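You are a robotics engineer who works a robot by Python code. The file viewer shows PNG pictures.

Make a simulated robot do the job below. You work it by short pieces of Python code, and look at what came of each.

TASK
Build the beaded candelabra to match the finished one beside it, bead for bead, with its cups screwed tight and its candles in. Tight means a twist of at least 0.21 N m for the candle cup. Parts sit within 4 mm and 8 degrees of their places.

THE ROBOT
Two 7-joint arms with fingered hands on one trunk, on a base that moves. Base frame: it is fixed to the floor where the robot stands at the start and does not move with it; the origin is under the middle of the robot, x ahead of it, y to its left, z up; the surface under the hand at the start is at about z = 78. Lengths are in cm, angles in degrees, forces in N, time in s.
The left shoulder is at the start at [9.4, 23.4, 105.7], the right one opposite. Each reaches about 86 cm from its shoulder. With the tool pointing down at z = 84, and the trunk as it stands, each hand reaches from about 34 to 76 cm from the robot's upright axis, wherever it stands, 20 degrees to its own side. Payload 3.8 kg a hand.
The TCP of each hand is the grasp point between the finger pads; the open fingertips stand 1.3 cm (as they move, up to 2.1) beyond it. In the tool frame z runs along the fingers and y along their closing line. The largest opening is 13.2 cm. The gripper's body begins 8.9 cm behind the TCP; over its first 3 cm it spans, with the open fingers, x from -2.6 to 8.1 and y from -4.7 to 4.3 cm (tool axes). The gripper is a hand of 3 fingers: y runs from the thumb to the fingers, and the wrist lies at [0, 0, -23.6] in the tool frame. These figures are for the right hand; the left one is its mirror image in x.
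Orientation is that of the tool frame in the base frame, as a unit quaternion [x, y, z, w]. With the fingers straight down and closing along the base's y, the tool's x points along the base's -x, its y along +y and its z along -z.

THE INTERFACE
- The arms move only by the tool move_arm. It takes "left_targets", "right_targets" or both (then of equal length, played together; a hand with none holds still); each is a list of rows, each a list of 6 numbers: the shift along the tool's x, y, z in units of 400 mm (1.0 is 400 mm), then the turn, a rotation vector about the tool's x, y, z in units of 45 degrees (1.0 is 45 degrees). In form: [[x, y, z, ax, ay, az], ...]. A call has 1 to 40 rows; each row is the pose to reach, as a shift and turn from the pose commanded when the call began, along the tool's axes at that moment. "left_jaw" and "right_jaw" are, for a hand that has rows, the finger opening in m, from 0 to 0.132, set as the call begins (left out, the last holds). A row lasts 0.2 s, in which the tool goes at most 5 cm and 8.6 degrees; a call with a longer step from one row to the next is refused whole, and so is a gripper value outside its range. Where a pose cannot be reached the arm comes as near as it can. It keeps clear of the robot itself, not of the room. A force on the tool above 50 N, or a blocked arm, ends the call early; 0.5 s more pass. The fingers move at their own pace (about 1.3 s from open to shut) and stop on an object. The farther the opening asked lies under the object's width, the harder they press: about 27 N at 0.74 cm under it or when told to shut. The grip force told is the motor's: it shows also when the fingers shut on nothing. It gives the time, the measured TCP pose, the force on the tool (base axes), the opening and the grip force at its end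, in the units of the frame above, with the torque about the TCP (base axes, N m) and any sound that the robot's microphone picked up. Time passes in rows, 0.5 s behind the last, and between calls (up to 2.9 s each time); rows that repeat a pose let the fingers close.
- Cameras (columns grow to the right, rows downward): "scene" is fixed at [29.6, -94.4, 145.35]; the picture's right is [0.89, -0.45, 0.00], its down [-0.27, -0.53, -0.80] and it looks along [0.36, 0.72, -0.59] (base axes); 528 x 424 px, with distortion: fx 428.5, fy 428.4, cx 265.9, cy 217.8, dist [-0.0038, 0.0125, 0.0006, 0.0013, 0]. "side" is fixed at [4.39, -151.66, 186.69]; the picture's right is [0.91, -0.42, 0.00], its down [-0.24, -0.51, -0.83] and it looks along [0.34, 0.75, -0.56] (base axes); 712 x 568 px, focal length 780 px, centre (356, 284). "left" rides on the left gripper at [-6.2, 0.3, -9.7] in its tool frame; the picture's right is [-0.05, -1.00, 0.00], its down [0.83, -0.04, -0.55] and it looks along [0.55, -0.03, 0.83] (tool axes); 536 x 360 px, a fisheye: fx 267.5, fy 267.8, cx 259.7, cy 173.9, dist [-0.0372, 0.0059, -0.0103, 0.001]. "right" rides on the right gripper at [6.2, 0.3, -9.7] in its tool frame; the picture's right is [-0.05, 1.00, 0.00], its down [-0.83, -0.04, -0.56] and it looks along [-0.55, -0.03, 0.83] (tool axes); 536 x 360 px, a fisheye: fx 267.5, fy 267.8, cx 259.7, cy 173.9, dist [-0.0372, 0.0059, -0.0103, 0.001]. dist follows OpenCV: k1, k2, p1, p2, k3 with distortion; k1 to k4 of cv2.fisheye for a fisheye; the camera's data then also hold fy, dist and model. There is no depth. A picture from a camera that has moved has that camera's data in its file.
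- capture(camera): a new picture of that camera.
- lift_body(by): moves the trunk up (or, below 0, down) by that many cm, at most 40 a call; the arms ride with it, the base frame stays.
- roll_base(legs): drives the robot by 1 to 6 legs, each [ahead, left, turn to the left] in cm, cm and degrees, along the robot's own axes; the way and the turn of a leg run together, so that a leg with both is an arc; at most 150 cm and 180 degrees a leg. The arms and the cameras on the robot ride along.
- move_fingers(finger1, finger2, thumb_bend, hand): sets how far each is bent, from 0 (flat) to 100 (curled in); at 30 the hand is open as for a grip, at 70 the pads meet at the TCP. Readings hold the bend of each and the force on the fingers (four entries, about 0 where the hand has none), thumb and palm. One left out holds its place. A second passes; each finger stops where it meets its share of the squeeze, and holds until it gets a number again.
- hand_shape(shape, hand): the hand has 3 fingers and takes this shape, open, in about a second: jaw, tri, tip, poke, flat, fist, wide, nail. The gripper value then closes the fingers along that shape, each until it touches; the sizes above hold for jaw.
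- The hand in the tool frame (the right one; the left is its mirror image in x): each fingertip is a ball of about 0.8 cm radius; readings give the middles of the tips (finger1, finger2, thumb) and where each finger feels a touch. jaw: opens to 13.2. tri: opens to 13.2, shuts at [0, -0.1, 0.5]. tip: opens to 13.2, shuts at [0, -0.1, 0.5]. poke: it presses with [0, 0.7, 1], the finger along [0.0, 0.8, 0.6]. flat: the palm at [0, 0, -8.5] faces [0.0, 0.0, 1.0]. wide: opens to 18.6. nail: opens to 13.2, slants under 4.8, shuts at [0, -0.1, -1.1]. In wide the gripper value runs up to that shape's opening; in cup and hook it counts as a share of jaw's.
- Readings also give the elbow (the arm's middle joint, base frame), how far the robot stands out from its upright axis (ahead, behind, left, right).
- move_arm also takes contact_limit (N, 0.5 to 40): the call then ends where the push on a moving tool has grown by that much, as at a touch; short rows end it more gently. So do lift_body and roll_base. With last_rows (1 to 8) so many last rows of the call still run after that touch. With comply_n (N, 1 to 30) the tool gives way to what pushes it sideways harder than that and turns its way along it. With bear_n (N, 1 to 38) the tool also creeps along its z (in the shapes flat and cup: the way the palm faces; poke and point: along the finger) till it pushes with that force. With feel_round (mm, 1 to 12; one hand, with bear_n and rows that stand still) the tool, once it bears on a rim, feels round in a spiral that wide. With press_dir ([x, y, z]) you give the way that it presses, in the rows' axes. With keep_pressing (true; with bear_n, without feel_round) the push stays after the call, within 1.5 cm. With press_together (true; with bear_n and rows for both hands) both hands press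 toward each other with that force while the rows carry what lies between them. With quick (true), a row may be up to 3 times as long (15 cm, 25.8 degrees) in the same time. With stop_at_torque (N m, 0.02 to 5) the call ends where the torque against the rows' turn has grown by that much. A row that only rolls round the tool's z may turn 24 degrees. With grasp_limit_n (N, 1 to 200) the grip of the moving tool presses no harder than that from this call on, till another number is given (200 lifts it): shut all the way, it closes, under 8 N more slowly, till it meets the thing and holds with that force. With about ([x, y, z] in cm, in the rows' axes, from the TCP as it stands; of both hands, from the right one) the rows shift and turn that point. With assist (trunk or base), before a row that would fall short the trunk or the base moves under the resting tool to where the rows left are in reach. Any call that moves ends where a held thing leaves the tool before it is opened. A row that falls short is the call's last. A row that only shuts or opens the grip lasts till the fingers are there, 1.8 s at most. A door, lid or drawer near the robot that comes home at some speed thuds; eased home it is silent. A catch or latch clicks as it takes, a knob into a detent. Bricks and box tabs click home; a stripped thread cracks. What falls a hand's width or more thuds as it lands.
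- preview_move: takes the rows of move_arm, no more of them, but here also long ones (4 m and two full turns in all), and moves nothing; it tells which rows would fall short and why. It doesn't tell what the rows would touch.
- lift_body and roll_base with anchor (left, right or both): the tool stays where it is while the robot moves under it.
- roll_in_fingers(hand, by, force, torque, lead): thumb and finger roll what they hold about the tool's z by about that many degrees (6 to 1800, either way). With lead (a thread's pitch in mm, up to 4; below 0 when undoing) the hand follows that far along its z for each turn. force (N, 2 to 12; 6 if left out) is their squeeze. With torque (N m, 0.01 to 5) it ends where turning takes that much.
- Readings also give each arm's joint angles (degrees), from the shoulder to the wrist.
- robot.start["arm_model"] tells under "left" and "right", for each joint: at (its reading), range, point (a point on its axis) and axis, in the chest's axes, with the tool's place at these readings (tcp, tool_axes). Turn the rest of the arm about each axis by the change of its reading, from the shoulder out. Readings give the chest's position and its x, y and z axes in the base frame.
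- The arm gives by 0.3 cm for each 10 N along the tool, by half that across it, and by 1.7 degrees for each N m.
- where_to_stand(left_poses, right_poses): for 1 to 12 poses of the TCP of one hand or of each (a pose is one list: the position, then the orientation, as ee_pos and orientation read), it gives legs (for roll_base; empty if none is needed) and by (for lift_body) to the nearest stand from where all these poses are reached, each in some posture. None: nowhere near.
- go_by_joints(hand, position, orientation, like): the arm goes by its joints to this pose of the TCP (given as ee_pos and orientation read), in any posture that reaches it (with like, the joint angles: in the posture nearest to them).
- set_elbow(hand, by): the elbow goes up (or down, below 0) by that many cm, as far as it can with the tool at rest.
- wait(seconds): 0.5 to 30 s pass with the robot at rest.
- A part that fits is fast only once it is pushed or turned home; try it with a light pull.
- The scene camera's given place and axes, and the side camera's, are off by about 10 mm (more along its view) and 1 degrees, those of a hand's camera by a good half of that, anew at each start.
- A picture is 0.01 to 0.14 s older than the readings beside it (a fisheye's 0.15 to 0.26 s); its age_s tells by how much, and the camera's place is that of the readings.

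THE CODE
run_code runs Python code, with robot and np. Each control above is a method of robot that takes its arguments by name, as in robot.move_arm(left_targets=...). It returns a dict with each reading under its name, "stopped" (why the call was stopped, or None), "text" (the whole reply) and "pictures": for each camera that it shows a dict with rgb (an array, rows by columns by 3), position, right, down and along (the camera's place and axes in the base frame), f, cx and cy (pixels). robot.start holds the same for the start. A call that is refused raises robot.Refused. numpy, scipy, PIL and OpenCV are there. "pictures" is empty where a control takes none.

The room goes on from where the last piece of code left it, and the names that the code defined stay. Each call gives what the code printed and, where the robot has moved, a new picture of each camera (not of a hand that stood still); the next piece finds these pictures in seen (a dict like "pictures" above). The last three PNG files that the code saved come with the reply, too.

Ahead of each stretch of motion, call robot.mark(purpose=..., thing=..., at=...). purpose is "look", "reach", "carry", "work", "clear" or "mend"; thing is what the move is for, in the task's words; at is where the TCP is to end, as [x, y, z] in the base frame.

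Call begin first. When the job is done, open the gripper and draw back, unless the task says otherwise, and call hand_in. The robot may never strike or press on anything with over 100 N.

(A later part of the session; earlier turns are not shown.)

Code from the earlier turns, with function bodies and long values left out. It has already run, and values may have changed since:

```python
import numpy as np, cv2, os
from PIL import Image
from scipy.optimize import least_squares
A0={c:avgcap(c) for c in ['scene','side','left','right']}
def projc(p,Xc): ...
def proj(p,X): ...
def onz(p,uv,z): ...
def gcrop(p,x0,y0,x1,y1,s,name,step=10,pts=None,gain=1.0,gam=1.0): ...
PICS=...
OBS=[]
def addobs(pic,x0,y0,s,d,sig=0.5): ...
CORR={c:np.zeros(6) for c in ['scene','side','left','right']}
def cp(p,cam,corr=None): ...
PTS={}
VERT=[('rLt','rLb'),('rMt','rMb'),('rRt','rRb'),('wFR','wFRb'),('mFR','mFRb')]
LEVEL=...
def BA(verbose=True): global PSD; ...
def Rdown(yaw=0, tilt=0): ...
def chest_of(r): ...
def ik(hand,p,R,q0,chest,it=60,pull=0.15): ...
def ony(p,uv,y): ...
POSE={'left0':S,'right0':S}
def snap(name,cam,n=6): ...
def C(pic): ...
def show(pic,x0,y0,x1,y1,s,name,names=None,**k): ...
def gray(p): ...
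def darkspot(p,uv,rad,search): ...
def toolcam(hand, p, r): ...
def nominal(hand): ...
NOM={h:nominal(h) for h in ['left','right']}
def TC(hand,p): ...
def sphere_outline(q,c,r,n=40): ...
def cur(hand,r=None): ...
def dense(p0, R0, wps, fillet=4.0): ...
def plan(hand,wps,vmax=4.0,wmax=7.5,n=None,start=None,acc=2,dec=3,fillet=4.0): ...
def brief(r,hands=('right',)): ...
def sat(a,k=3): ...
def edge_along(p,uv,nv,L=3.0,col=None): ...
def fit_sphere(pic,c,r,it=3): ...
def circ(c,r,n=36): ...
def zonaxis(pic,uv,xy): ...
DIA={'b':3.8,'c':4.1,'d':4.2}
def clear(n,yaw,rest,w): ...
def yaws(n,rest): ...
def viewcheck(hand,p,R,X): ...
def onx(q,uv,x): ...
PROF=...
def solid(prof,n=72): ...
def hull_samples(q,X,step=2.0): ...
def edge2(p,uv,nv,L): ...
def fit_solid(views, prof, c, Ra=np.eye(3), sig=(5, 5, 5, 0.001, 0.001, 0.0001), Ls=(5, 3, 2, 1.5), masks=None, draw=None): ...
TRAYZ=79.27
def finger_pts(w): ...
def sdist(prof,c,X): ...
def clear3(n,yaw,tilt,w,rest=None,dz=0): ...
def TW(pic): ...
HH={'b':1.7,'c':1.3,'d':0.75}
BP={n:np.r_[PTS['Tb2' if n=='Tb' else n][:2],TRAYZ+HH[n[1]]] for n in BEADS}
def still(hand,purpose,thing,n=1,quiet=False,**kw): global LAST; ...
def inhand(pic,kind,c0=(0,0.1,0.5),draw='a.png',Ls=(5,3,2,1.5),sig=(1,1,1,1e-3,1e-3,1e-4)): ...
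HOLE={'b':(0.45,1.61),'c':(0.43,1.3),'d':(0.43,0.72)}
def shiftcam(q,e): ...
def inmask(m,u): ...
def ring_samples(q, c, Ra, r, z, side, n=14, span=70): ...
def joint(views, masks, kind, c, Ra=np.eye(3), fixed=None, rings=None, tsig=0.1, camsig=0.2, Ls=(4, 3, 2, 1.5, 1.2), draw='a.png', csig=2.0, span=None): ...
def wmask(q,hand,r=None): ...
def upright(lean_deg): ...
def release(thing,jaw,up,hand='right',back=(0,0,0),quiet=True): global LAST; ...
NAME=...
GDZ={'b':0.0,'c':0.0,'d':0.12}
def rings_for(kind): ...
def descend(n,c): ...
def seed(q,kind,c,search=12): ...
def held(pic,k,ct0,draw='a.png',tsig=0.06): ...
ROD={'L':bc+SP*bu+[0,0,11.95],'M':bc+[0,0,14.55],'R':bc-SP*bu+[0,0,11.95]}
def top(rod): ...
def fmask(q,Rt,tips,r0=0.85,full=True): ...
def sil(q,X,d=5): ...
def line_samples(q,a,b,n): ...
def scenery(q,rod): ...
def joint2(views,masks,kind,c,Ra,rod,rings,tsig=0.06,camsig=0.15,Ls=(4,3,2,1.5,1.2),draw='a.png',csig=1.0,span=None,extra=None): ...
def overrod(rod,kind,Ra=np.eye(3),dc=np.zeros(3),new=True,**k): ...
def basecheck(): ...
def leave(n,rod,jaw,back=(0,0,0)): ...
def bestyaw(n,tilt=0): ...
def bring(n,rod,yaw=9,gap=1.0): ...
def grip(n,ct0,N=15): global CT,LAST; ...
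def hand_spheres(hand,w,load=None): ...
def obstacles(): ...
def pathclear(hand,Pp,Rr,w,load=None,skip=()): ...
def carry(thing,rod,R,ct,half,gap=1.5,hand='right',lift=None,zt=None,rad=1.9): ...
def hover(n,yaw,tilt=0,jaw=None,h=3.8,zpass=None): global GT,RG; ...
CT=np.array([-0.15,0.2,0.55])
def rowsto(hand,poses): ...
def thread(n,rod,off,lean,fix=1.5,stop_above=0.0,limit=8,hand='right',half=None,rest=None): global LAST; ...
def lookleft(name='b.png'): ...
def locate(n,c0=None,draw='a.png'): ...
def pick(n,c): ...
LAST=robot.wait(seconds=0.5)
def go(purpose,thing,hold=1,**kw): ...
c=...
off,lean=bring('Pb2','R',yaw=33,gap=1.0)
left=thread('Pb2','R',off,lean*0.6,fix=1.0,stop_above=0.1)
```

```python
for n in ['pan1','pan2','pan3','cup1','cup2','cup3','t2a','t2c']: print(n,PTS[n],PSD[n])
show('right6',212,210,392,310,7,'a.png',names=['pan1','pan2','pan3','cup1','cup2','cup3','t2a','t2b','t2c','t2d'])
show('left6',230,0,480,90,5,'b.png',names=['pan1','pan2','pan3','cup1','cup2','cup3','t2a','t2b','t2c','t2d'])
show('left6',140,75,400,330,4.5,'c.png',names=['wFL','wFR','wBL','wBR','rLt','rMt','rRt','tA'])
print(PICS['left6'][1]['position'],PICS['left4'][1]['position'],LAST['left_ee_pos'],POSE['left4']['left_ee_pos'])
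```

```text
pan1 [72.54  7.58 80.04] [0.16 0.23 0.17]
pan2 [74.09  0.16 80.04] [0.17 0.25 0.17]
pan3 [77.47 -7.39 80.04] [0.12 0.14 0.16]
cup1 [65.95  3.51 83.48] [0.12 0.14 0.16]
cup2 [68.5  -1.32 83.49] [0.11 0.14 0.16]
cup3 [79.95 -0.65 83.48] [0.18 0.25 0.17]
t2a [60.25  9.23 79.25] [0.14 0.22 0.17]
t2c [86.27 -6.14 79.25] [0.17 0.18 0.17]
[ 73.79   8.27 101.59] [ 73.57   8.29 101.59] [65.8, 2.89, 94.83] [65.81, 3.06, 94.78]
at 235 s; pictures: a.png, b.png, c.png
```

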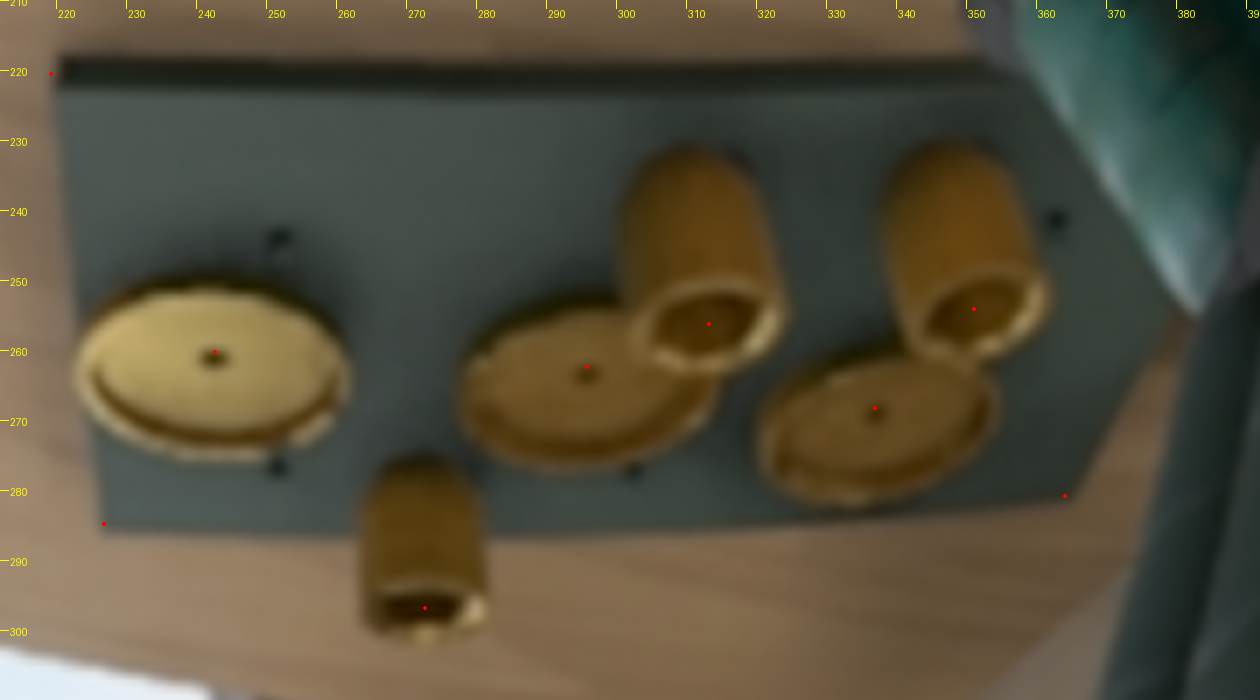

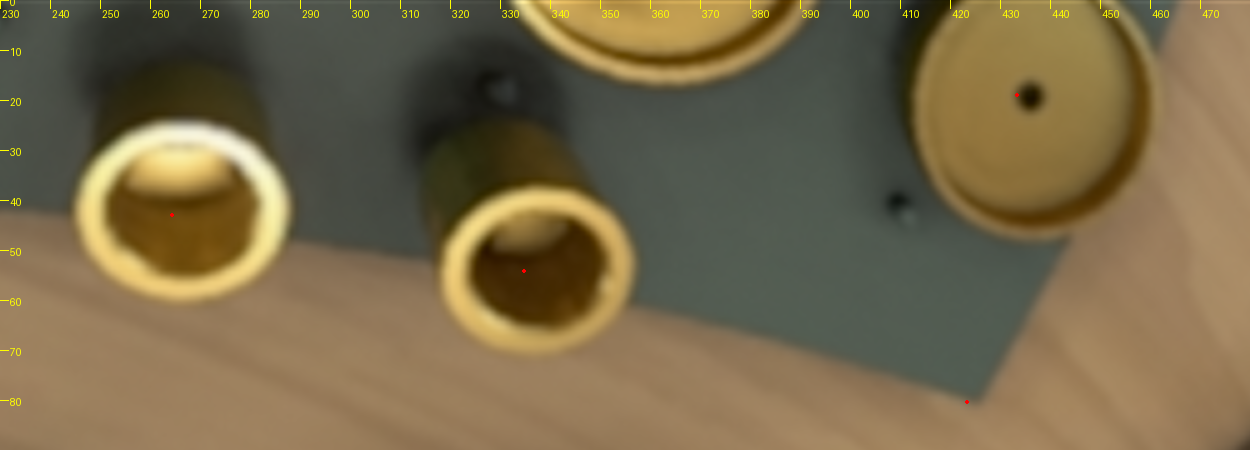

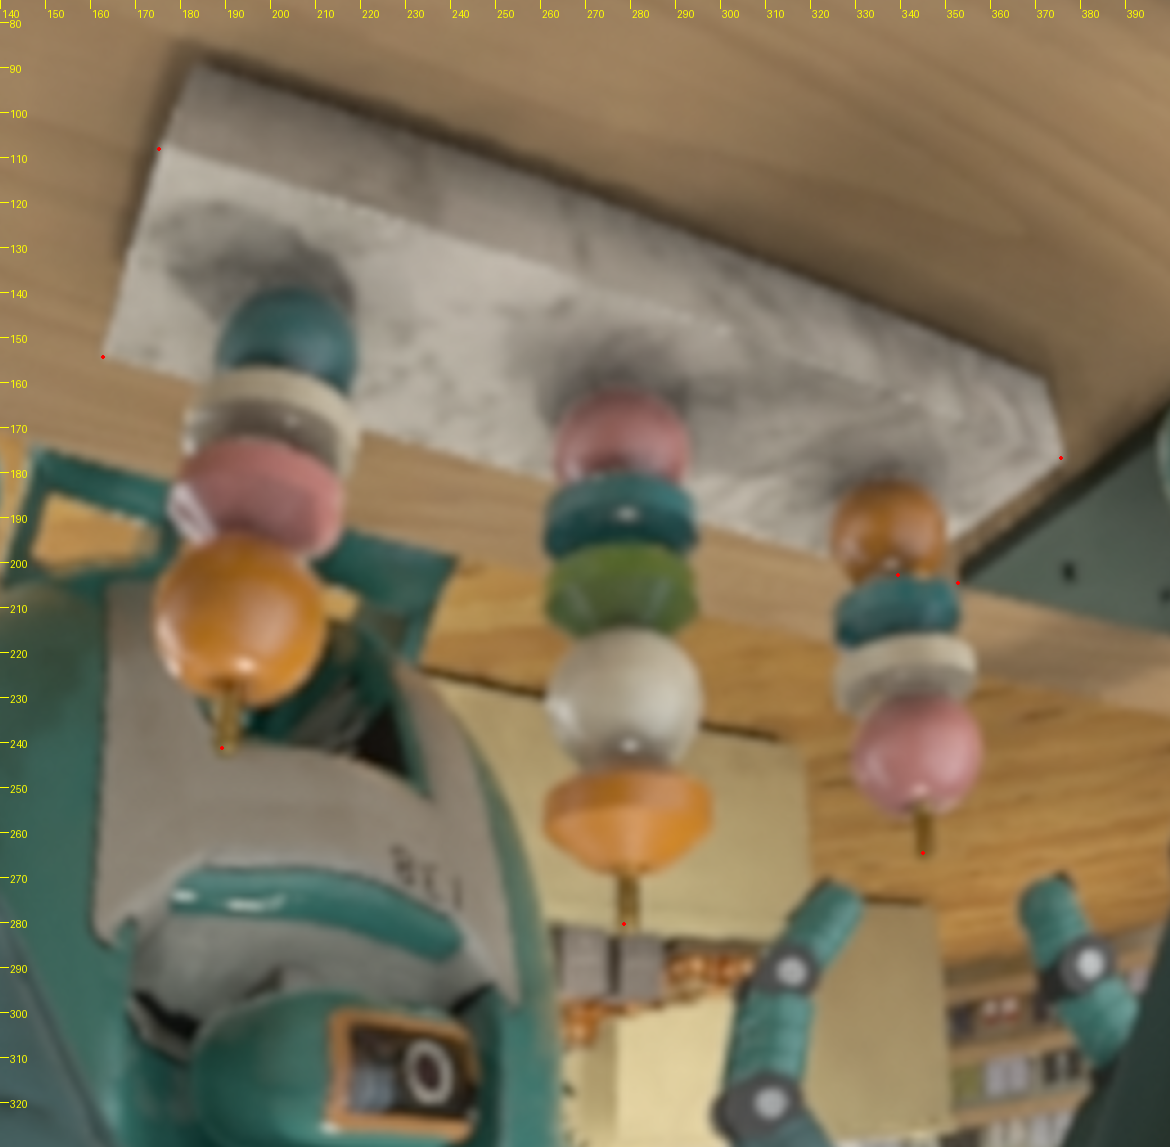

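```python
PROF['p']=np.array([(0.9,-0.55),(2.95,-0.2),(2.95,0.55)]); HH['p']=0.55; DIA['p']=5.9
PROF['u']=np.array([(0.8,-2.1),(1.4,-1.2),(1.4,2.1)]); HH['u']=2.1; DIA['u']=2.8
for i in '123':
    BP['_p'+i]=np.r_[PTS['pan'+i][:2],TRAYZ+0.55]; BP['_u'+i]=np.r_[PTS['cup'+i][:2],TRAYZ+2.1]; NAME['_p'+i]='drip pan'; NAME['_u'+i]='candle cup'
REST=['_p1','_p2','_p3','_u1','_u2','_u3']; GDZ['p']=0.33; GDZ['u']=0.9
def clear3(n,yaw,tilt,w,rest=None):
    R=Rdown(yaw,tilt); g=BP[n]+[0,0,GDZ[n[1]]]-R@[0,0.1,0.5]; m=9
    for ww,ups in[(w,(0,0.5,1,2,3)),(DIA[n[1]]-0.4,(0,))]:
        F=finger_pts(ww)
        for up in ups:
            X=g+F[:,:3]@R.T+[0,0,up]
            for o in (rest or REST):
                if o!=n: m=min(m,(sdist(PROF[o[1]],BP[o],X)-F[:,3]).min())
    return round(float(m),1)
YS2=list(range(-60,181,15)); print(YS2); rest=list(REST)
for n in ['_p1','_u1','_p3','_u2','_p2','_u3']:
    print(n,[clear3(n,y,0,DIA[n[1]]+1.1,rest) for y in YS2]); rest.remove(n)
X=[ROD['L'],ROD['M'],ROD['R'],ROD['M']+[0,0,5],ROD['L']-[0,0,12],ROD['R']-[0,0,12]]
for p,yaw,tl in [([65,-27,95],125,-22),([65,-26,94],127,-25),([66,-24,96],132,-22)]:
    R=Rdown(yaw,tl); Rc,cc=NOM['right']; c_=p+R@cc; print(p,yaw,tl,c_,projc(A0['right'],(np.array(X)-c_)@(Rc@R.T).T).round(0).tolist())
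    q,e,er,el=ik('right',np.array(p,float),R,LAST['right_joint angles'],chest_of(LAST)); print('   ',q.round(0),e.round(2),el,'wrist',p-23.6*R[:,2],'tips',p+R@[0,8.3,0],p+R@[0,-8.3,0])
```

```text
[-60, -45, -30, -15, 0, 15, 30, 45, 60, 75, 90, 105, 120, 135, 150, 165, 180]
_p1 [-0.8, -0.1, 1.2, 0.2, -0.5, -0.6, -0.3, 0.7, 1.9, 2.1, 0.6, -0.6, -0.4, -0.7, 0.2, -0.5, -0.6]
_u1 [2.6, 3.0, 2.4, 1.4, 0.5, -0.3, -0.6, -0.1, 0.8, 1.7, 2.6, 3.0, 2.4, 1.8, 1.2, 0.3, -0.4]
_p3 [1.0, -0.5, -1.1, -0.8, -0.8, -0.1, -0.0, -0.1, 0.5, 1.5, 2.6, 3.5, 2.2, 0.7, -0.8, -0.9, 0.2]
_u2 [1.1, 1.1, 1.1, 1.3, 1.6, 2.0, 2.4, 2.0, 1.5, 1.2, 1.1, 1.1, 1.1, 1.2, 1.5, 2.0, 2.4]
_p2 [0.1, 1.3, 2.3, 3.2, 4.1, 3.4, 2.5, 1.3, -0.1, -1.6, -1.5, -0.1, 1.3, 2.5, 3.5, 4.1, 3.2]
_u3 [9.0, 9.0, 9.0, 9.0, 9.0, 9.0, 9.0, 9.0, 9.0, 9.0, 9.0, 9.0, 9.0, 9.0, 9.0, 9.0, 9.0]
[65, -27, 95] 125 -22 [ 70.14 -34.86 101.67] [[241.0, 280.0], [267.0, 286.0], [310.0, 241.0], [269.0, 326.0], [241.0, 211.0], [298.0, 143.0]]
    [ 100.   61.  -54.   86.  111.  -98. -164.] 0.0 [ 48.22 -53.42 109.88] wrist [ 70.07 -34.24 116.88] tips [ 58.2  -31.76  95.  ] [ 71.8  -22.24  95.  ]
[65, -26, 94] 127 -25 [ 70.61 -33.94 100.17] [[237.0, 275.0], [266.0, 284.0], [312.0, 242.0], [267.0, 325.0], [237.0, 204.0], [300.0, 137.0]]
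    [  98.   58.  -52.   84.  110.  -99. -166.] 0.0 [ 48.73 -52.62 108.31] wrist [ 71.   -33.97 115.39] tips [ 58.37 -31.    94.  ] [ 71.63 -21.    94.  ]
[66, -24, 96] 132 -22 [ 72.05 -31.17 102.67] [[232.0, 271.0], [267.0, 276.0], [320.0, 226.0], [268.0, 318.0], [234.0, 200.0], [306.0, 130.0]]
    [ 105.   55.  -56.   80.  110. -101. -169.] 0.0 [ 50.29 -49.88 110.57] wrist [ 71.92 -30.57 117.88] tips [ 59.83 -29.55  96.  ] [ 72.17 -18.45  96.  ]
at 235 s; pictures: none, as the robot has not moved
```

```python
PARK_R=(np.array([65.,-27.5,95]),Rdown(119,-22))
GT=np.array([0,0.12,0.5]); RG=Rdown(66,0); n='_p1'
t=BP[n]+[0,0,GDZ['p']]-RG@GT+[0,0,5.2]
pr,_=cur('right'); pl,_=cur('left')
wr=[(pr+[1.5,-1.5,2.0],None,2.0),(PARK_R[0]+[0,0,1.5],None,3.0),PARK_R]; wl=[(t+[0,0,4],RG,3.0),(t,RG)]
# the right fingers open only when clear of the stacks, so check with both openings
_,Pp,Rr=plan('right',wr); print(pathclear('right',Pp,Rr,13.2))
robot.mark(purpose='reach',thing='drip pan',at=t.tolist())
nrow=max(len(plan('right',wr)[0]),len(plan('left',wl)[0]))
T={h+'_targets':(lambda r:r+[r[-1]])(plan(h,w,n=nrow)[0]) for h,w in(('right',wr),('left',wl))}
print(nrow,robot.preview_move(**T)['text'])
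```

```text
{'rodM': (2.0, 0), 'stackM': (0.5, 0)}
15 every row is in reach
left fingertips at the last pose, as now bent (base frame): [[66.4, 11.7, 85.3], [65.4, 9.5, 85.3], [79.5, 4.6, 85.5]]
right fingertips at the last pose, as now bent (base frame): [[62.8, -29.9, 94.0], [61.8, -28.0, 94.9], [68.2, -25.7, 94.5]]
at 235 s; pictures: scene, side
```

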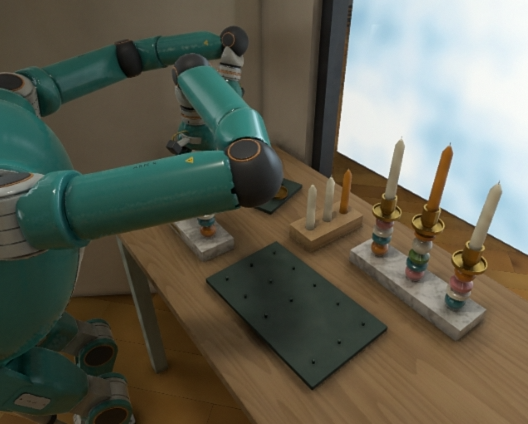

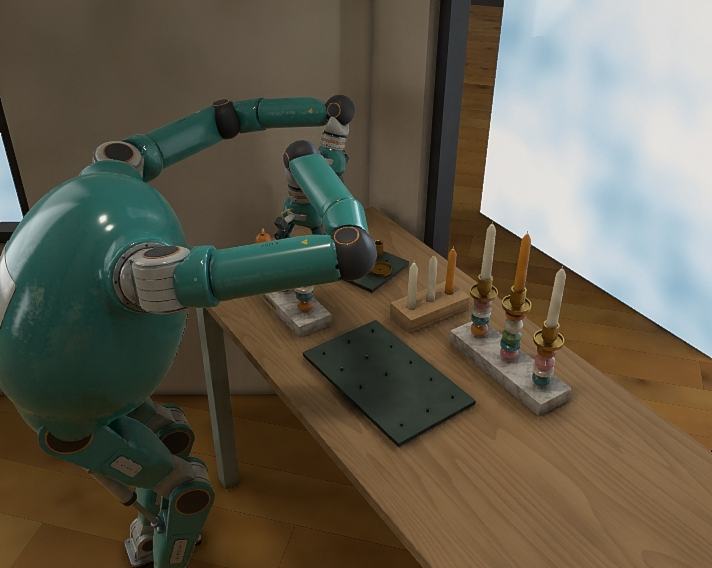

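```python
LAST=robot.move_arm(**T,right_jaw=0.115,left_jaw=0.071); brief(LAST,['left','right'])
snap('left7','left'); snap('right7','right')
show('left7',100,0,460,260,3.5,'a.png',step=20,names=['pan1','pan2','pan3','cup1','cup2','cup3','t2a','t2b','t2c','t2d'])
show('right7',200,110,400,330,5,'b.png',names=['wFL','wFR','wBL','wBR','rLt','rMt','rRt','tA'])
print(LAST['left_fingertips'])
```

```text
t 238.5 stopped: None
left [72.71, 7.66, 85.72] yaw 66.1 z [0.001, -0.004, -1.0] F [0.2, 0.1, 0.1] T [0.01, -0.05, -0.01] w 7.02 g 0.0 q [102.1, 56.9, -68.9, 80.3, -90.3, 90.1, 22.4]
right [65.13, -27.52, 94.86] yaw 119.2 z [-0.187, 0.326, -0.927] F [-0.1, -0.4, 0.4] T [0.02, 0.01, 0.01] w 11.44 g 0.1 q [96.3, 60.8, -48.7, 87.7, 107.5, -99.0, -157.6]
["left joints allow a turn about the tool's z of: [190.0, -150.0]", "right joints allow a turn about the tool's z of: [340.0, -10.0]"]
[[-1.19, 4.29, 0.54], [1.23, 4.32, 0.52], [0.04, -4.44, 0.42]]
at 239 s; pictures: scene, right, left, side, a.png, b.png
```

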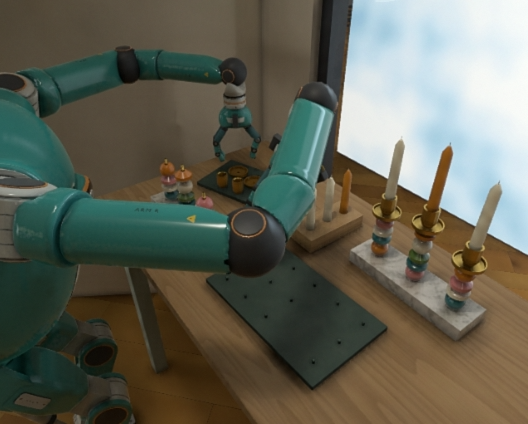

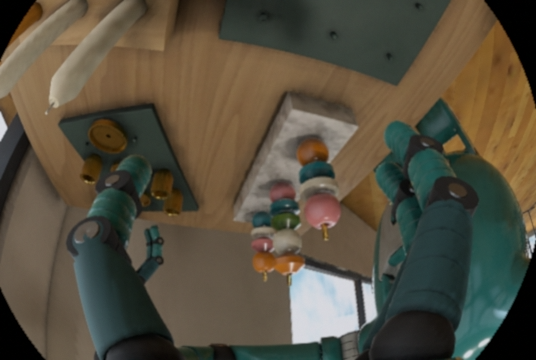

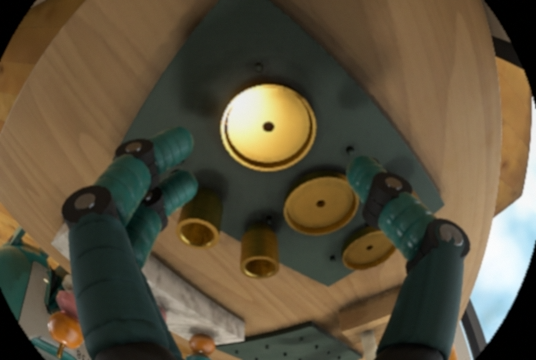

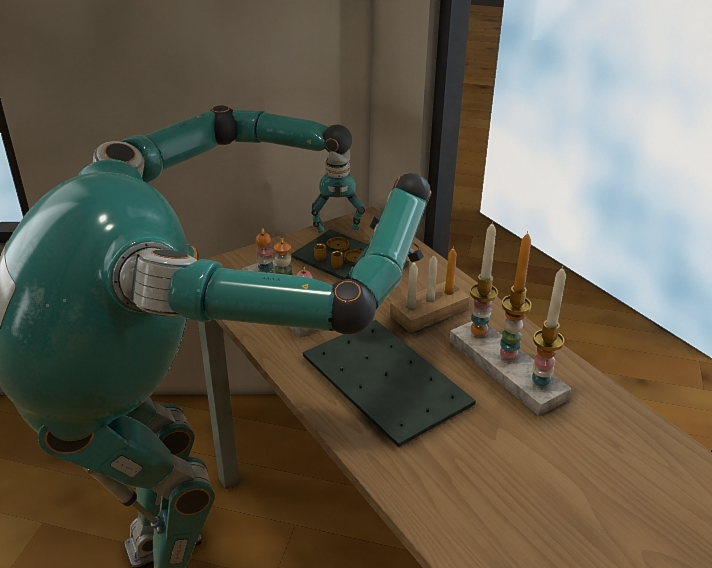

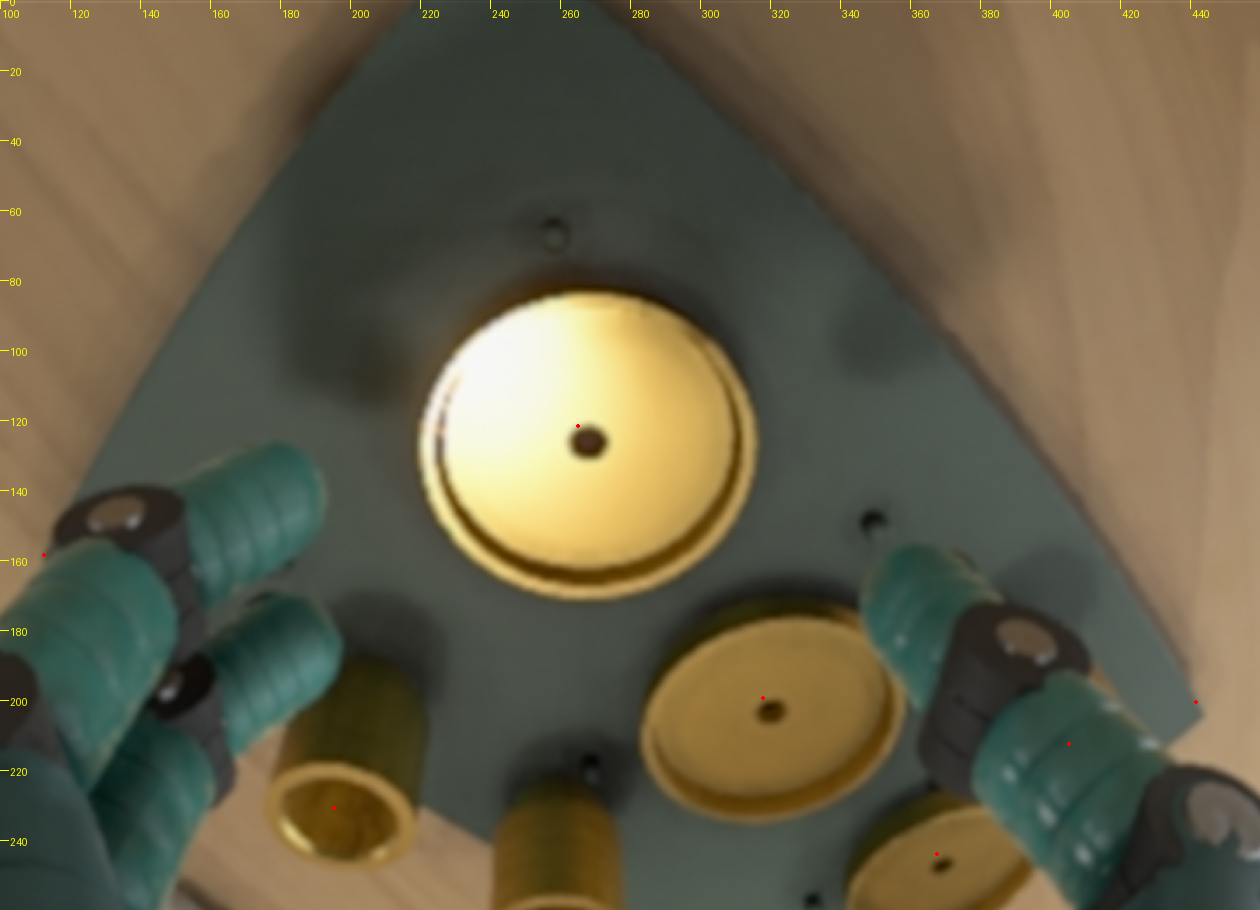

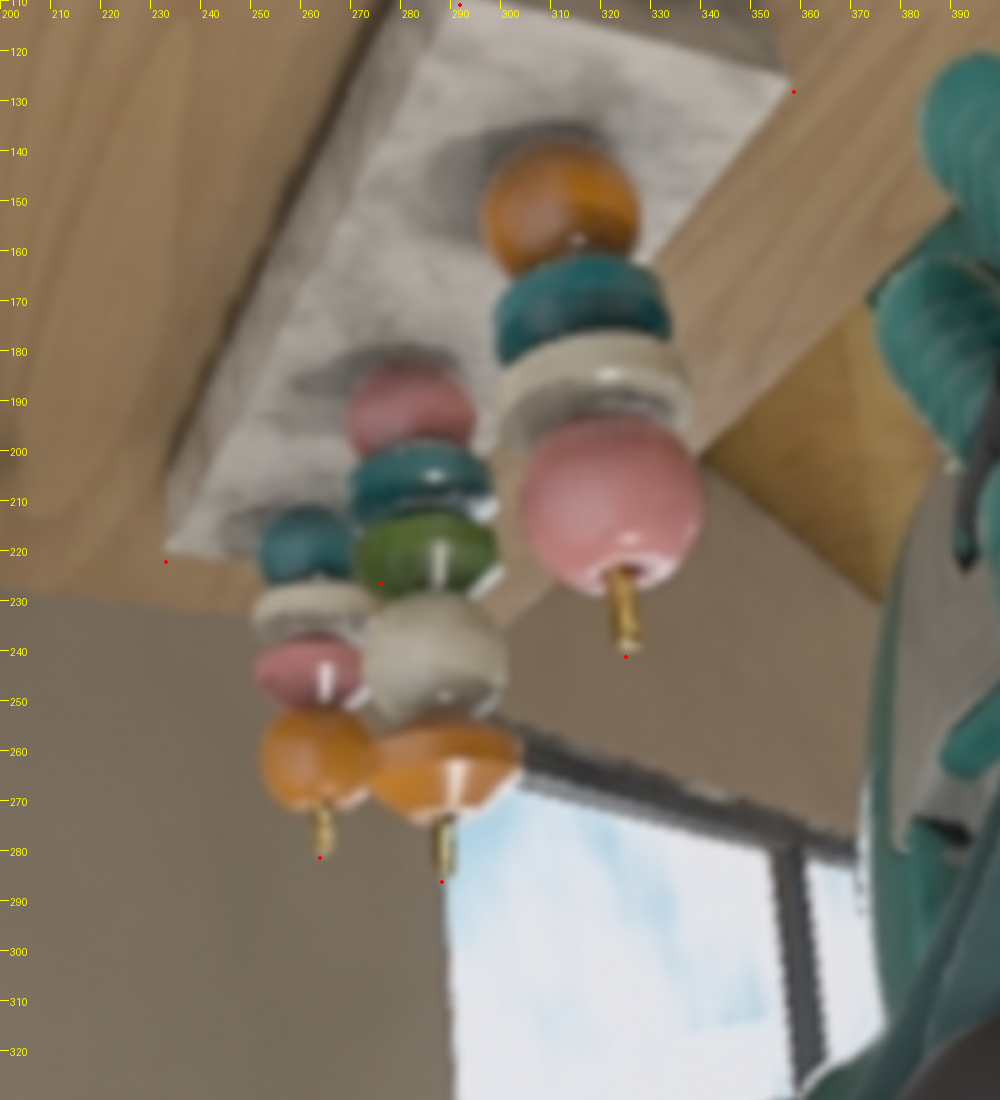

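```python
import inspect
CORR_OLD={k:v.copy() for k,v in CORR.items()}; PTS_OLD={k:v.copy() for k,v in PTS.items()}
addobs('left7',100,0,3.5,dict(pan1=(588,442),pan2=(771,711),pan3=(941,865),cup1=(342,816),t2c=(1203,715)),0.6)
addobs('right7',200,110,5,dict(rLt=(323,851),rMt=(443,872),rRt=(626,645),wFR=(791,79),wBL=(166,549)),0.6)
addobs('left6',230,0,5,dict(cup1=(183,210),cup2=(538,269),pan3=(1030,96),t2d=(982,403)),0.6)
addobs('left6',140,75,4.5,dict(wBL=(158,146),wFL=(103,357),wBR=(1064,458),rLt=(226,752),rMt=(627,927),rRt=(923,854)),0.6)
addobs('right6',212,210,7,dict(pan3=(214,358),pan2=(586,374),pan1=(875,412),cup3=(424,606),cup2=(711,324),cup1=(978,309),t2d=(55,88),t2c=(103,532),t2b=(1071,500)),0.6)
LOOSE={'left3':4,'left4':4,'right4':4,'right5':4,'right6':4}
def BA2():
    names=sorted({o[1] for o in OBS}); cams=list(CORR); idx={n:i for i,n in enumerate(names)}
    pics=sorted({o[0] for o in OBS}); hp=[k for k in pics if PICS[k][0] in('left','right')]; nh=len(hp)
    G={k:(np.array([idx[o[1]] for o in OBS if o[0]==k]),np.array([o[2:4] for o in OBS if o[0]==k]),np.array([o[4] for o in OBS if o[0]==k])) for k in pics}
    X0=np.array([PTS[n] for n in names]); x0=np.r_[np.concatenate([CORR[c] for c in cams]),np.zeros(6*nh),X0.ravel()]
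    def res(x):
        X=x[24+6*nh:].reshape(-1,3); out=[]
        for k in pics:
            cam,p=PICS[k]; ii,uv,sg=G[k]; cc=x[6*cams.index(cam):6*cams.index(cam)+6].copy()
            if k in hp:
                e=x[24+6*hp.index(k):30+6*hp.index(k)]; cc=cc+e; f=LOOSE.get(k,1); out+=[e[:3]/np.radians(0.13)/f,e[3:]/0.1/f]
            out.append(((proj(cp(p,cam,cc),X[ii])-uv)/sg[:,None]).ravel())
        for i,c in enumerate(cams):
            f=1 if c in('scene','side') else 0.55; out+=[x[6*i:6*i+3]/np.radians(0.7*f),x[6*i+3:6*i+6]/(np.array([.7,.7,1.2])*f)]
        for a,b in VERT: out.append((X[idx[a],:2]-X[idx[b],:2])/0.03)
        for L in LEVEL:
            z=np.array([X[idx[n],2] for n in L if n in idx]); out.append((z-z.mean())/0.04)
        return np.concatenate(out)
    r=least_squares(res,x0,loss='soft_l1',f_scale=2.0,x_scale='jac'); sd=np.sqrt(np.diag(np.linalg.pinv(r.jac.T@r.jac)))
    return {c:r.x[6*i:6*i+6] for i,c in enumerate(cams)},{n:r.x[24+6*nh:].reshape(-1,3)[idx[n]] for n in names},sd[:24].reshape(4,6)
C2,P2,sd_=BA2()
for i,c_ in enumerate(C2): print(c_,np.degrees(C2[c_][:3]).round(2),C2[c_][3:],'old',CORR[c_][3:],'sd',sd_[i,3:])
for n in ['rLt','rMt','rRt','rMb','pan1','pan2','pan3','cup1','cup2','cup3','t2c','c1t']: print(n,P2[n],P2[n]-PTS[n])
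ims=[]
for CC in(CORR_OLD,C2):
    q=dict(PICS['left7'][1]); q['position']=NOM['left'][1]; q['right'],q['down'],q['along']=NOM['left'][0]; q=cp(q,'left',CC['left']); row=[]
    for t in LAST['left_fingertips']:
        uv=proj(q,np.array(t))[0].round(); row.append(np.array(gcrop(q,uv[0]-25,uv[1]-25,uv[0]+25,uv[1]+25,7,None,pts=sphere_outline(q,np.array(t),0.76),gam=0.8)))
    ims.append(np.hstack(row))
Image.fromarray(np.vstack(ims)).save('a.png')
```

```text
scene [ 0.36 -0.19 -0.48] [ 0.22 -0.09  0.55] old [ 0.16 -0.25  0.7 ] sd [0.25 0.25 0.3 ]
side [ 0.23 -0.28  0.54] [-0.42  0.01 -0.92] old [-0.37 -0.13 -0.49] sd [0.4  0.36 0.51]
left [ 0.05 -0.21 -0.39] [-0.51 -0.33  0.05] old [-0.57 -0.08 -0.11] sd [0.1  0.14 0.18]
right [-0.01  0.39 -0.42] [-0.17  0.04 -0.38] old [-0.13  0.16 -0.56] sd [0.1  0.16 0.17]
rLt [50.75  1.18 93.15] [ 0.14 -0.06 -0.2 ]
rMt [52.22 -8.19 95.73] [ 0.14 -0.05 -0.22]
rRt [ 53.69 -17.65  93.17] [ 0.14 -0.05 -0.22]
rMb [52.21 -8.17 81.2 ] [ 0.15 -0.05 -0.23]
pan1 [72.71  7.43 79.88] [ 0.18 -0.15 -0.15]
pan2 [74.3   0.02 79.89] [ 0.21 -0.15 -0.15]
pan3 [77.68 -7.51 79.88] [ 0.21 -0.12 -0.16]
cup1 [66.13  3.44 83.24] [ 0.18 -0.07 -0.23]
cup2 [68.69 -1.43 83.27] [ 0.19 -0.11 -0.23]
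cup3 [80.13 -0.83 83.26] [ 0.18 -0.18 -0.23]
t2c [86.51 -6.31 79.14] [ 0.24 -0.17 -0.11]
c1t [ 76.08 -27.05  93.88] [ 0.24 -0.03 -0.2 ]
at 239 s; pictures: a.png
```

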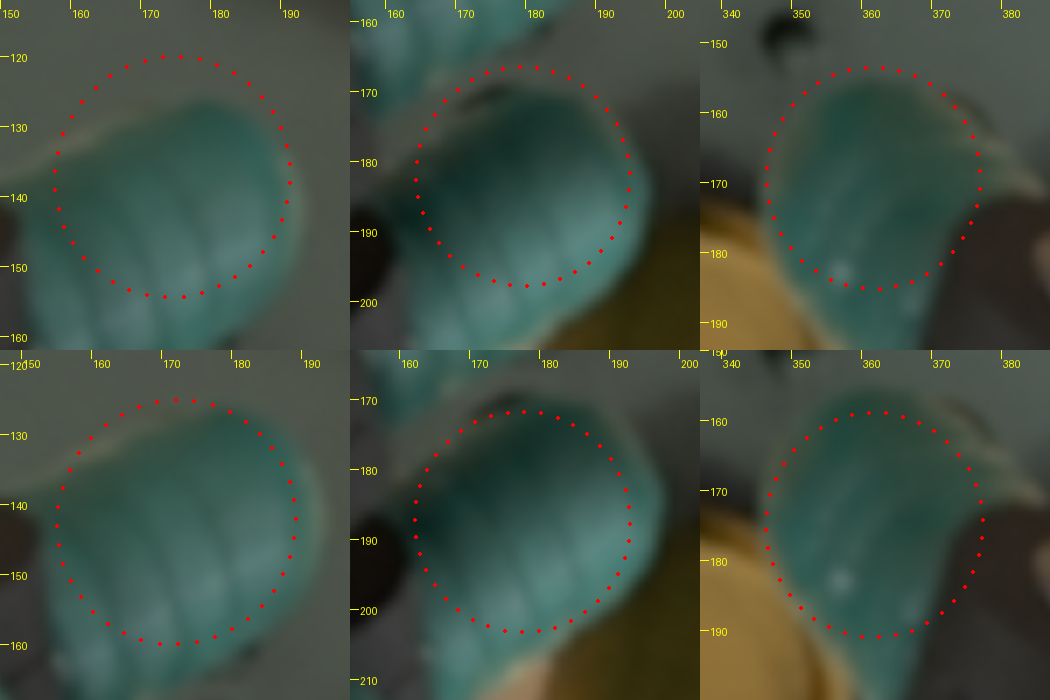

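```python
for k in C2: CORR[k]=C2[k].copy()
CORR['left'][3:]=[-0.55,-0.28,-0.1]; CORR['right'][3:]=[-0.16,0.07,-0.42]
PTS.update(P2)
bc=(PTS['rLb']+PTS['rMb']+PTS['rRb'])/3; bu=PTS['rLb']-PTS['rRb']; bu[2]=0; SP=np.linalg.norm(bu)/2; bu/=2*SP; bv=np.cross(bu,[0,0,1]); ZB=bc[2]
ROD={'L':bc+SP*bu+[0,0,11.95],'M':bc+[0,0,14.55],'R':bc-SP*bu+[0,0,11.95]}; print(ROD,SP)
HT={'b':3.3,'c':2.6,'d':1.45}; TRAYZ=PTS['t2c'][2]; print(top('L'),top('M'),TRAYZ)
for i in '123':
    BP['_p'+i]=np.r_[PTS['pan'+i][:2],TRAYZ+0.55]; BP['_u'+i]=np.r_[PTS['cup'+i][:2],TRAYZ+2.1]
def fit_ring(pic,c,r,free_r=True,Ls=(5,3,2,1.5),z=None):
    q=C(pic); c=np.array(c,float); m=None
    for L in Ls:
        t=np.linspace(0,2*np.pi,72,endpoint=False); U=np.c_[np.cos(t),np.sin(t),0*t]
        u=proj(q,c+r*U); tg=np.roll(u,-1,0)-np.roll(u,1,0); nv=np.c_[tg[:,1],-tg[:,0]]; nv/=np.linalg.norm(nv,axis=1)[:,None]
        tt,g=edge2(q,u,nv,L); e=u+tt[:,None]*nv; w=np.minimum(g/15,1)
        f=lambda x:((proj(q,np.r_[x[:2],c[2]]+x[2]*U)-e)*nv).sum(1)*w
        x=least_squares(f,np.r_[c[:2],r],loss='cauchy',f_scale=0.4).x; c[:2]=x[:2]; r=x[2]
    return c,r,u
for zr in (1.0,1.15,1.3):
    c_,r_,u=fit_ring('left7',np.r_[PTS['pan1'][:2],TRAYZ+zr],3.0,Ls=(3,2,1.5)); print(zr,c_,r_)
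q=C('left7'); w,L=darkspot(q,(268,126),5,4); print('hole',[onz(q,w,TRAYZ+z)[0].round(2).tolist() for z in(0.3,0.5,0.7)])
gcrop(q,210,70,370,245,6.5,'a.png',pts=u,gam=0.6)
```

```text
{'L': array([50.74,  1.22, 93.15]), 'M': array([52.21, -8.2 , 95.75]), 'R': array([ 53.68, -17.62,  93.15])} 9.5363478255429
91.85322518470814 94.45322518470813 79.13579734481064
1.0 [72.68  7.35 80.14] 2.8972544728749594
1.15 [72.63  7.26 80.29] 3.01015481503329
1.3 [72.65  7.33 80.44] 2.9802786804326495
hole [[72.61, 7.15, 79.44], [72.63, 7.24, 79.64], [72.66, 7.32, 79.84]]
at 239 s; pictures: a.png
```

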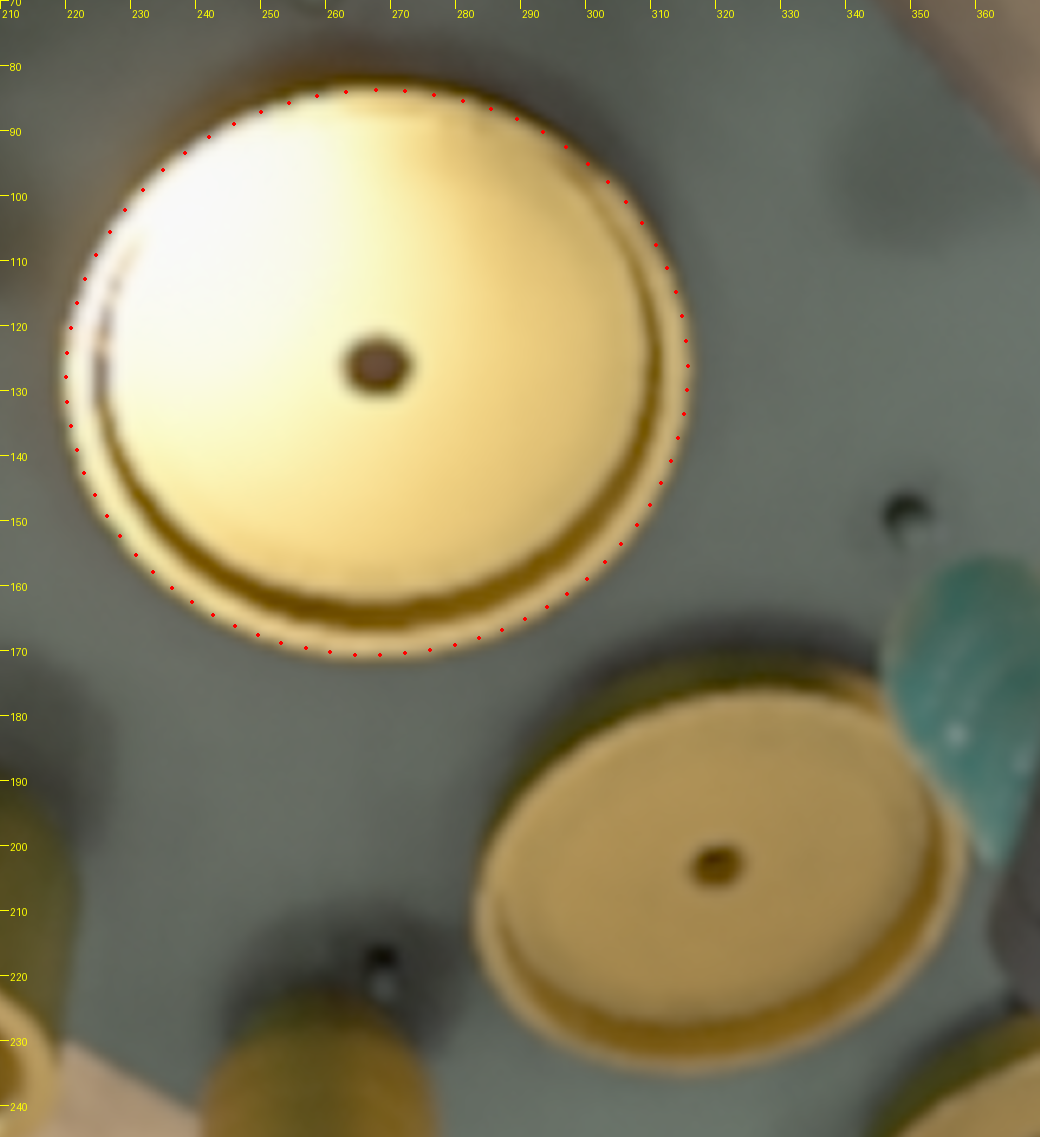

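```python
PROF['p']=np.array([(0.9,-0.575),(2.98,-0.2),(2.98,0.575)]); HH['p']=0.575; DIA['p']=6.0; HOLE['p']=(0.33,0.02); HT['p']=0.6
for i in '123': BP['_p'+i][2]=TRAYZ+0.575
GDZ['p']=0.3
H,O='left','right'
SPAN={'p':(0.45,1),'u':None}
def rings_for(kind):
    if kind=='p': return [(0.33,0.02,1,80),(0.33,0.02,-1,80),(2.98,0.575,1,65)]
    if kind=='u': return [(RU,HH['u'],1,70),(RI,HH['u'],1,70),(RI,HH['u'],-1,70)]
    return [HOLE[kind]+(1,70)]+([(2.05,0.37,1,50)] if kind=='c' else [])
def seed(q,kind,c,search=12):
    if kind not in HOLE: return c
    X=c+[0,0,HOLE[kind][1]-(0.1 if kind!='p' else 0)]; uv=proj(q,X)[0]; rad=0.3*q['f']/np.linalg.norm(X-q['position'])
    w,L=darkspot(q,uv,rad,search); Y=onz(q,w,X[2])[0]
    return c+(Y-X) if L>0.12 else c
def see(k,c0,zs=0.1,tsig=1e-4,draw='a.png',pic='hov',new=True,Ls=(4,3,2,1.5),xs=1):
    if new: snap(pic,H)
    q,Rt=TW(pic); m=fmask(q,Rt,POSE[pic][H+'_fingertips'])
    c,Ra,_=joint([q],[m],k,seed(q,k,np.array(c0,float),10),rings=[rings_for(k)],tsig=tsig,camsig=1e-4,csig=np.array([xs,xs,zs]),Ls=Ls,draw=draw,span=SPAN.get(k))
    return c,Rt
def down_and_grip(n,c,N=15,guard=True,close=True):
    global CT,LAST
    k=n[1]; p,R=cur(H); d=c+[0,0,GDZ[k]]-RG@GT
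    if guard: go('reach',NAME[n],**{H:[(p+[d[0],d[1],-1.0],None,0.8),(p+d,RG)]},vmax=0.5,acc=0,dec=0,contact_limit=3)
    else: go('reach',NAME[n],**{H:[(p+[d[0],d[1],-1.2],None,1.0),(p+d,RG)]},vmax=1.6,acc=1,dec=2)
    c,Rt=see(k,RG@GT-[0,0,GDZ[k]],0.15,pic='pre',draw='c.png'); ct0=Rt.T@c; print('  before closing, tool',ct0)
    if np.any(np.abs(ct0-[0,0.12,0.5+GDZ[k]])>[0.35,0.4,0.35]): raise RuntimeError('off centre')
    if not close: return ct0
    shut(n,ct0,N)
def shut(n,ct0,N):
    global CT,LAST
    still(H,'reach',NAME[n],n=2,**{H+'_jaw':0.0},grasp_limit_n=N)
    if LAST[H+'_finger forces'][4]<N*0.4: LAST=robot.wait(seconds=0.5); print('  waited',LAST[H+'_finger forces'],LAST[H+'_fingertips'])
    c,Rt=see(n[1],cur(H)[1]@ct0,0.1,tsig=0.05,pic='post',draw='c.png',xs=0.3); CT=Rt.T@c; print('  held, tool',CT)
n='_p1'; e=BP[n]-cur(H)[0]; PICS['hov']=PICS['left7']; POSE['hov']=POSE['left7']
c,Rt=see('p',e,0.08,new=False); print(c-e)
down_and_grip(n,c)
```

```text
fit: centre [-0.03 -0.41 -6.01] axis lean (deg, x y) [-0.  0.] cam shifts [[0.0, 0.0, -0.0]] res 0.11
[-0.03 -0.17  0.  ]
t 241.5 stopped: stopped in row 12 (left hand): the force on the tool changed by as much as was asked; the commanded pose now lies on the row's line, as far along as the tool got
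left [72.83, 7.31, 80.8] yaw 65.9 z [0.002, 0.004, -1.0] F [-0.8, -0.6, 1.0] T [-0.02, -0.03, 0.01] w 7.01 g 0.1 q [98.3, 54.6, -70.6, 79.2, -93.6, 85.7, 22.7]
["left joints allow a turn about the tool's z of: [190.0, -150.0]", "stopped in row 12 (left hand): the force on the tool changed by as much as was asked; the commanded pose now lies on the row's line, as far along as the tool got"]
  left rows 11 err [0.04 0.1  0.29]
  fit: centre [-0.09 -0.05 -1.07] axis lean (deg, x y) [-0.  0.] cam shifts [[0.0, 0.0, 0.0]] res 0.10
  before closing, tool [0.09 0.06 1.07]
t 243.2 stopped: None
left [72.82, 7.32, 80.82] yaw 65.9 z [0.002, 0.004, -1.0] F [-0.8, 0.4, 0.3] T [-0.01, 0.03, 0.01] w 4.95 g 15.1 q [98.3, 54.6, -70.6, 79.2, -93.5, 85.7, 22.6]
["left joints allow a turn about the tool's z of: [190.0, -150.0]"]
  tips [[-1.21, 3.32, 0.52], [1.21, 3.4, 0.51], [-0.02, -3.21, 0.46]] ff [7.1, 7.8, 0.1, 0.0, 13.9, 0.0]
  fit: centre [-0.09 -0.13 -1.06] axis lean (deg, x y) [-0.44  0.58] cam shifts [[0.0, 0.0, -0.0]] res 0.10
  held, tool [0.16 0.03 1.06]
at 243 s; pictures: scene, left, side, a.png, c.png
```

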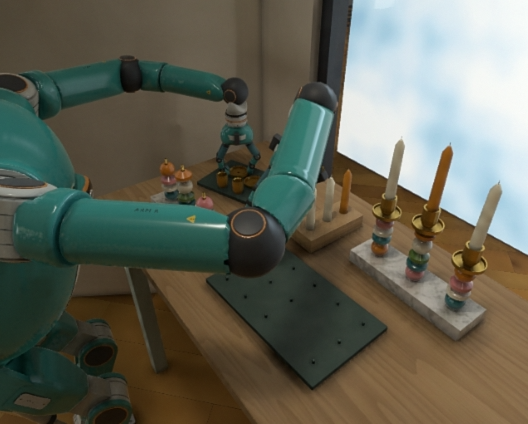

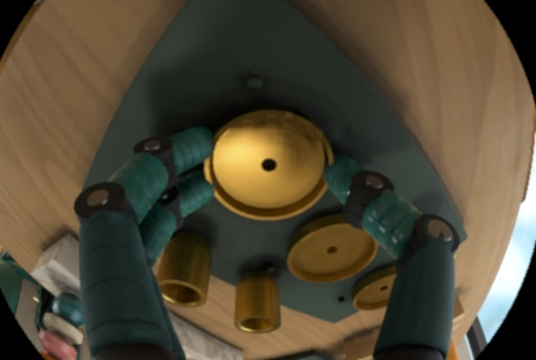

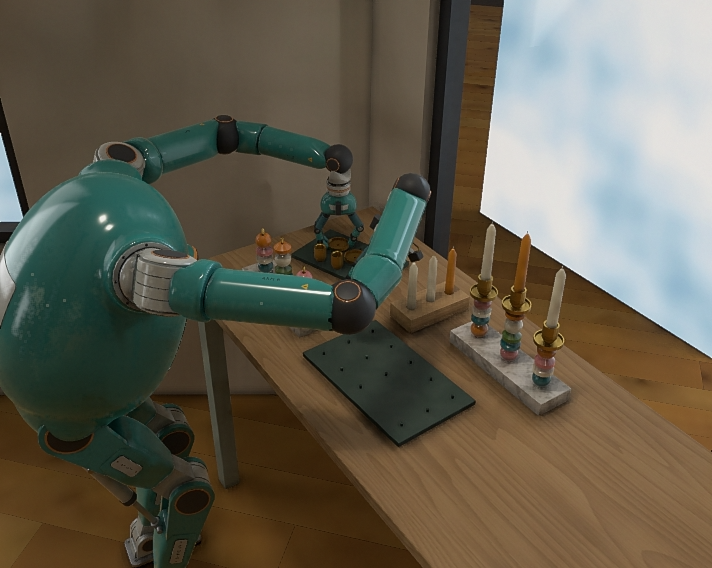

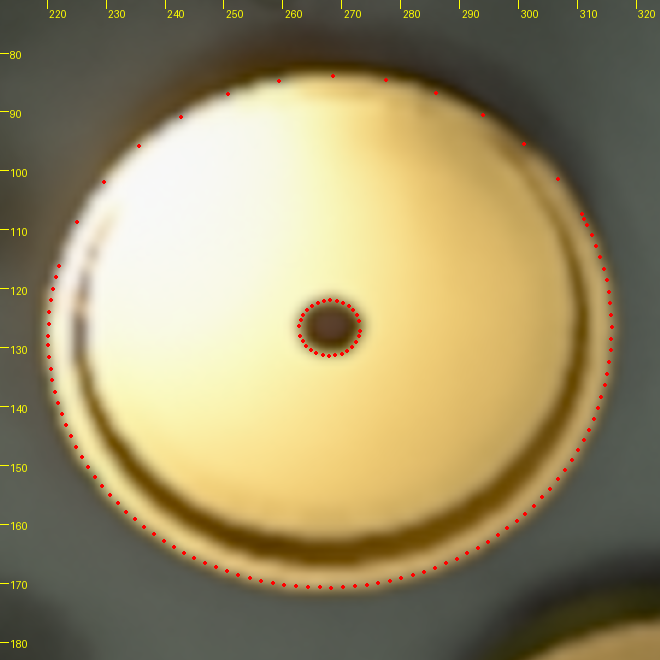

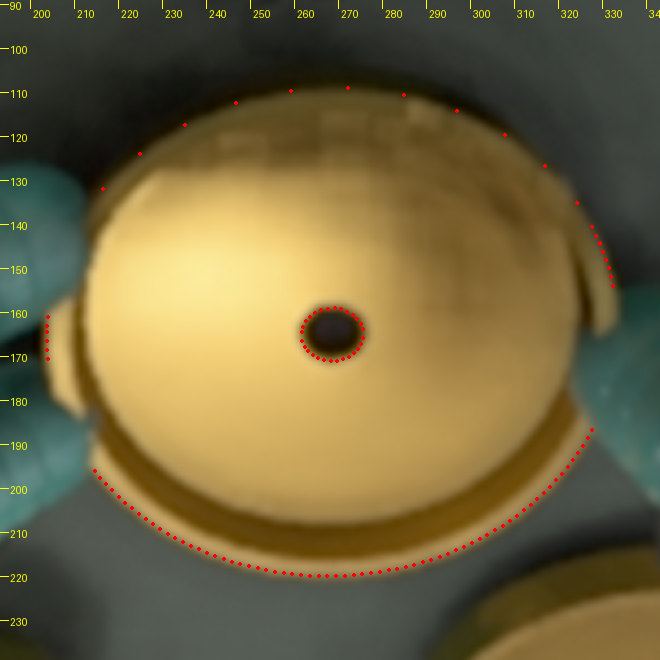

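```python
import inspect
from PIL import Image
for cam,fn in [('left','a.png'),('right','b.png'),('scene','c.png')]:
    p=robot.capture(camera=cam)['pictures'][cam]; Image.fromarray(p['rgb']).resize((p['rgb'].shape[1]*2,p['rgb'].shape[0]*2),Image.LANCZOS).save(fn)
```

```text
at 243 s; pictures: a.png, b.png, c.png
```

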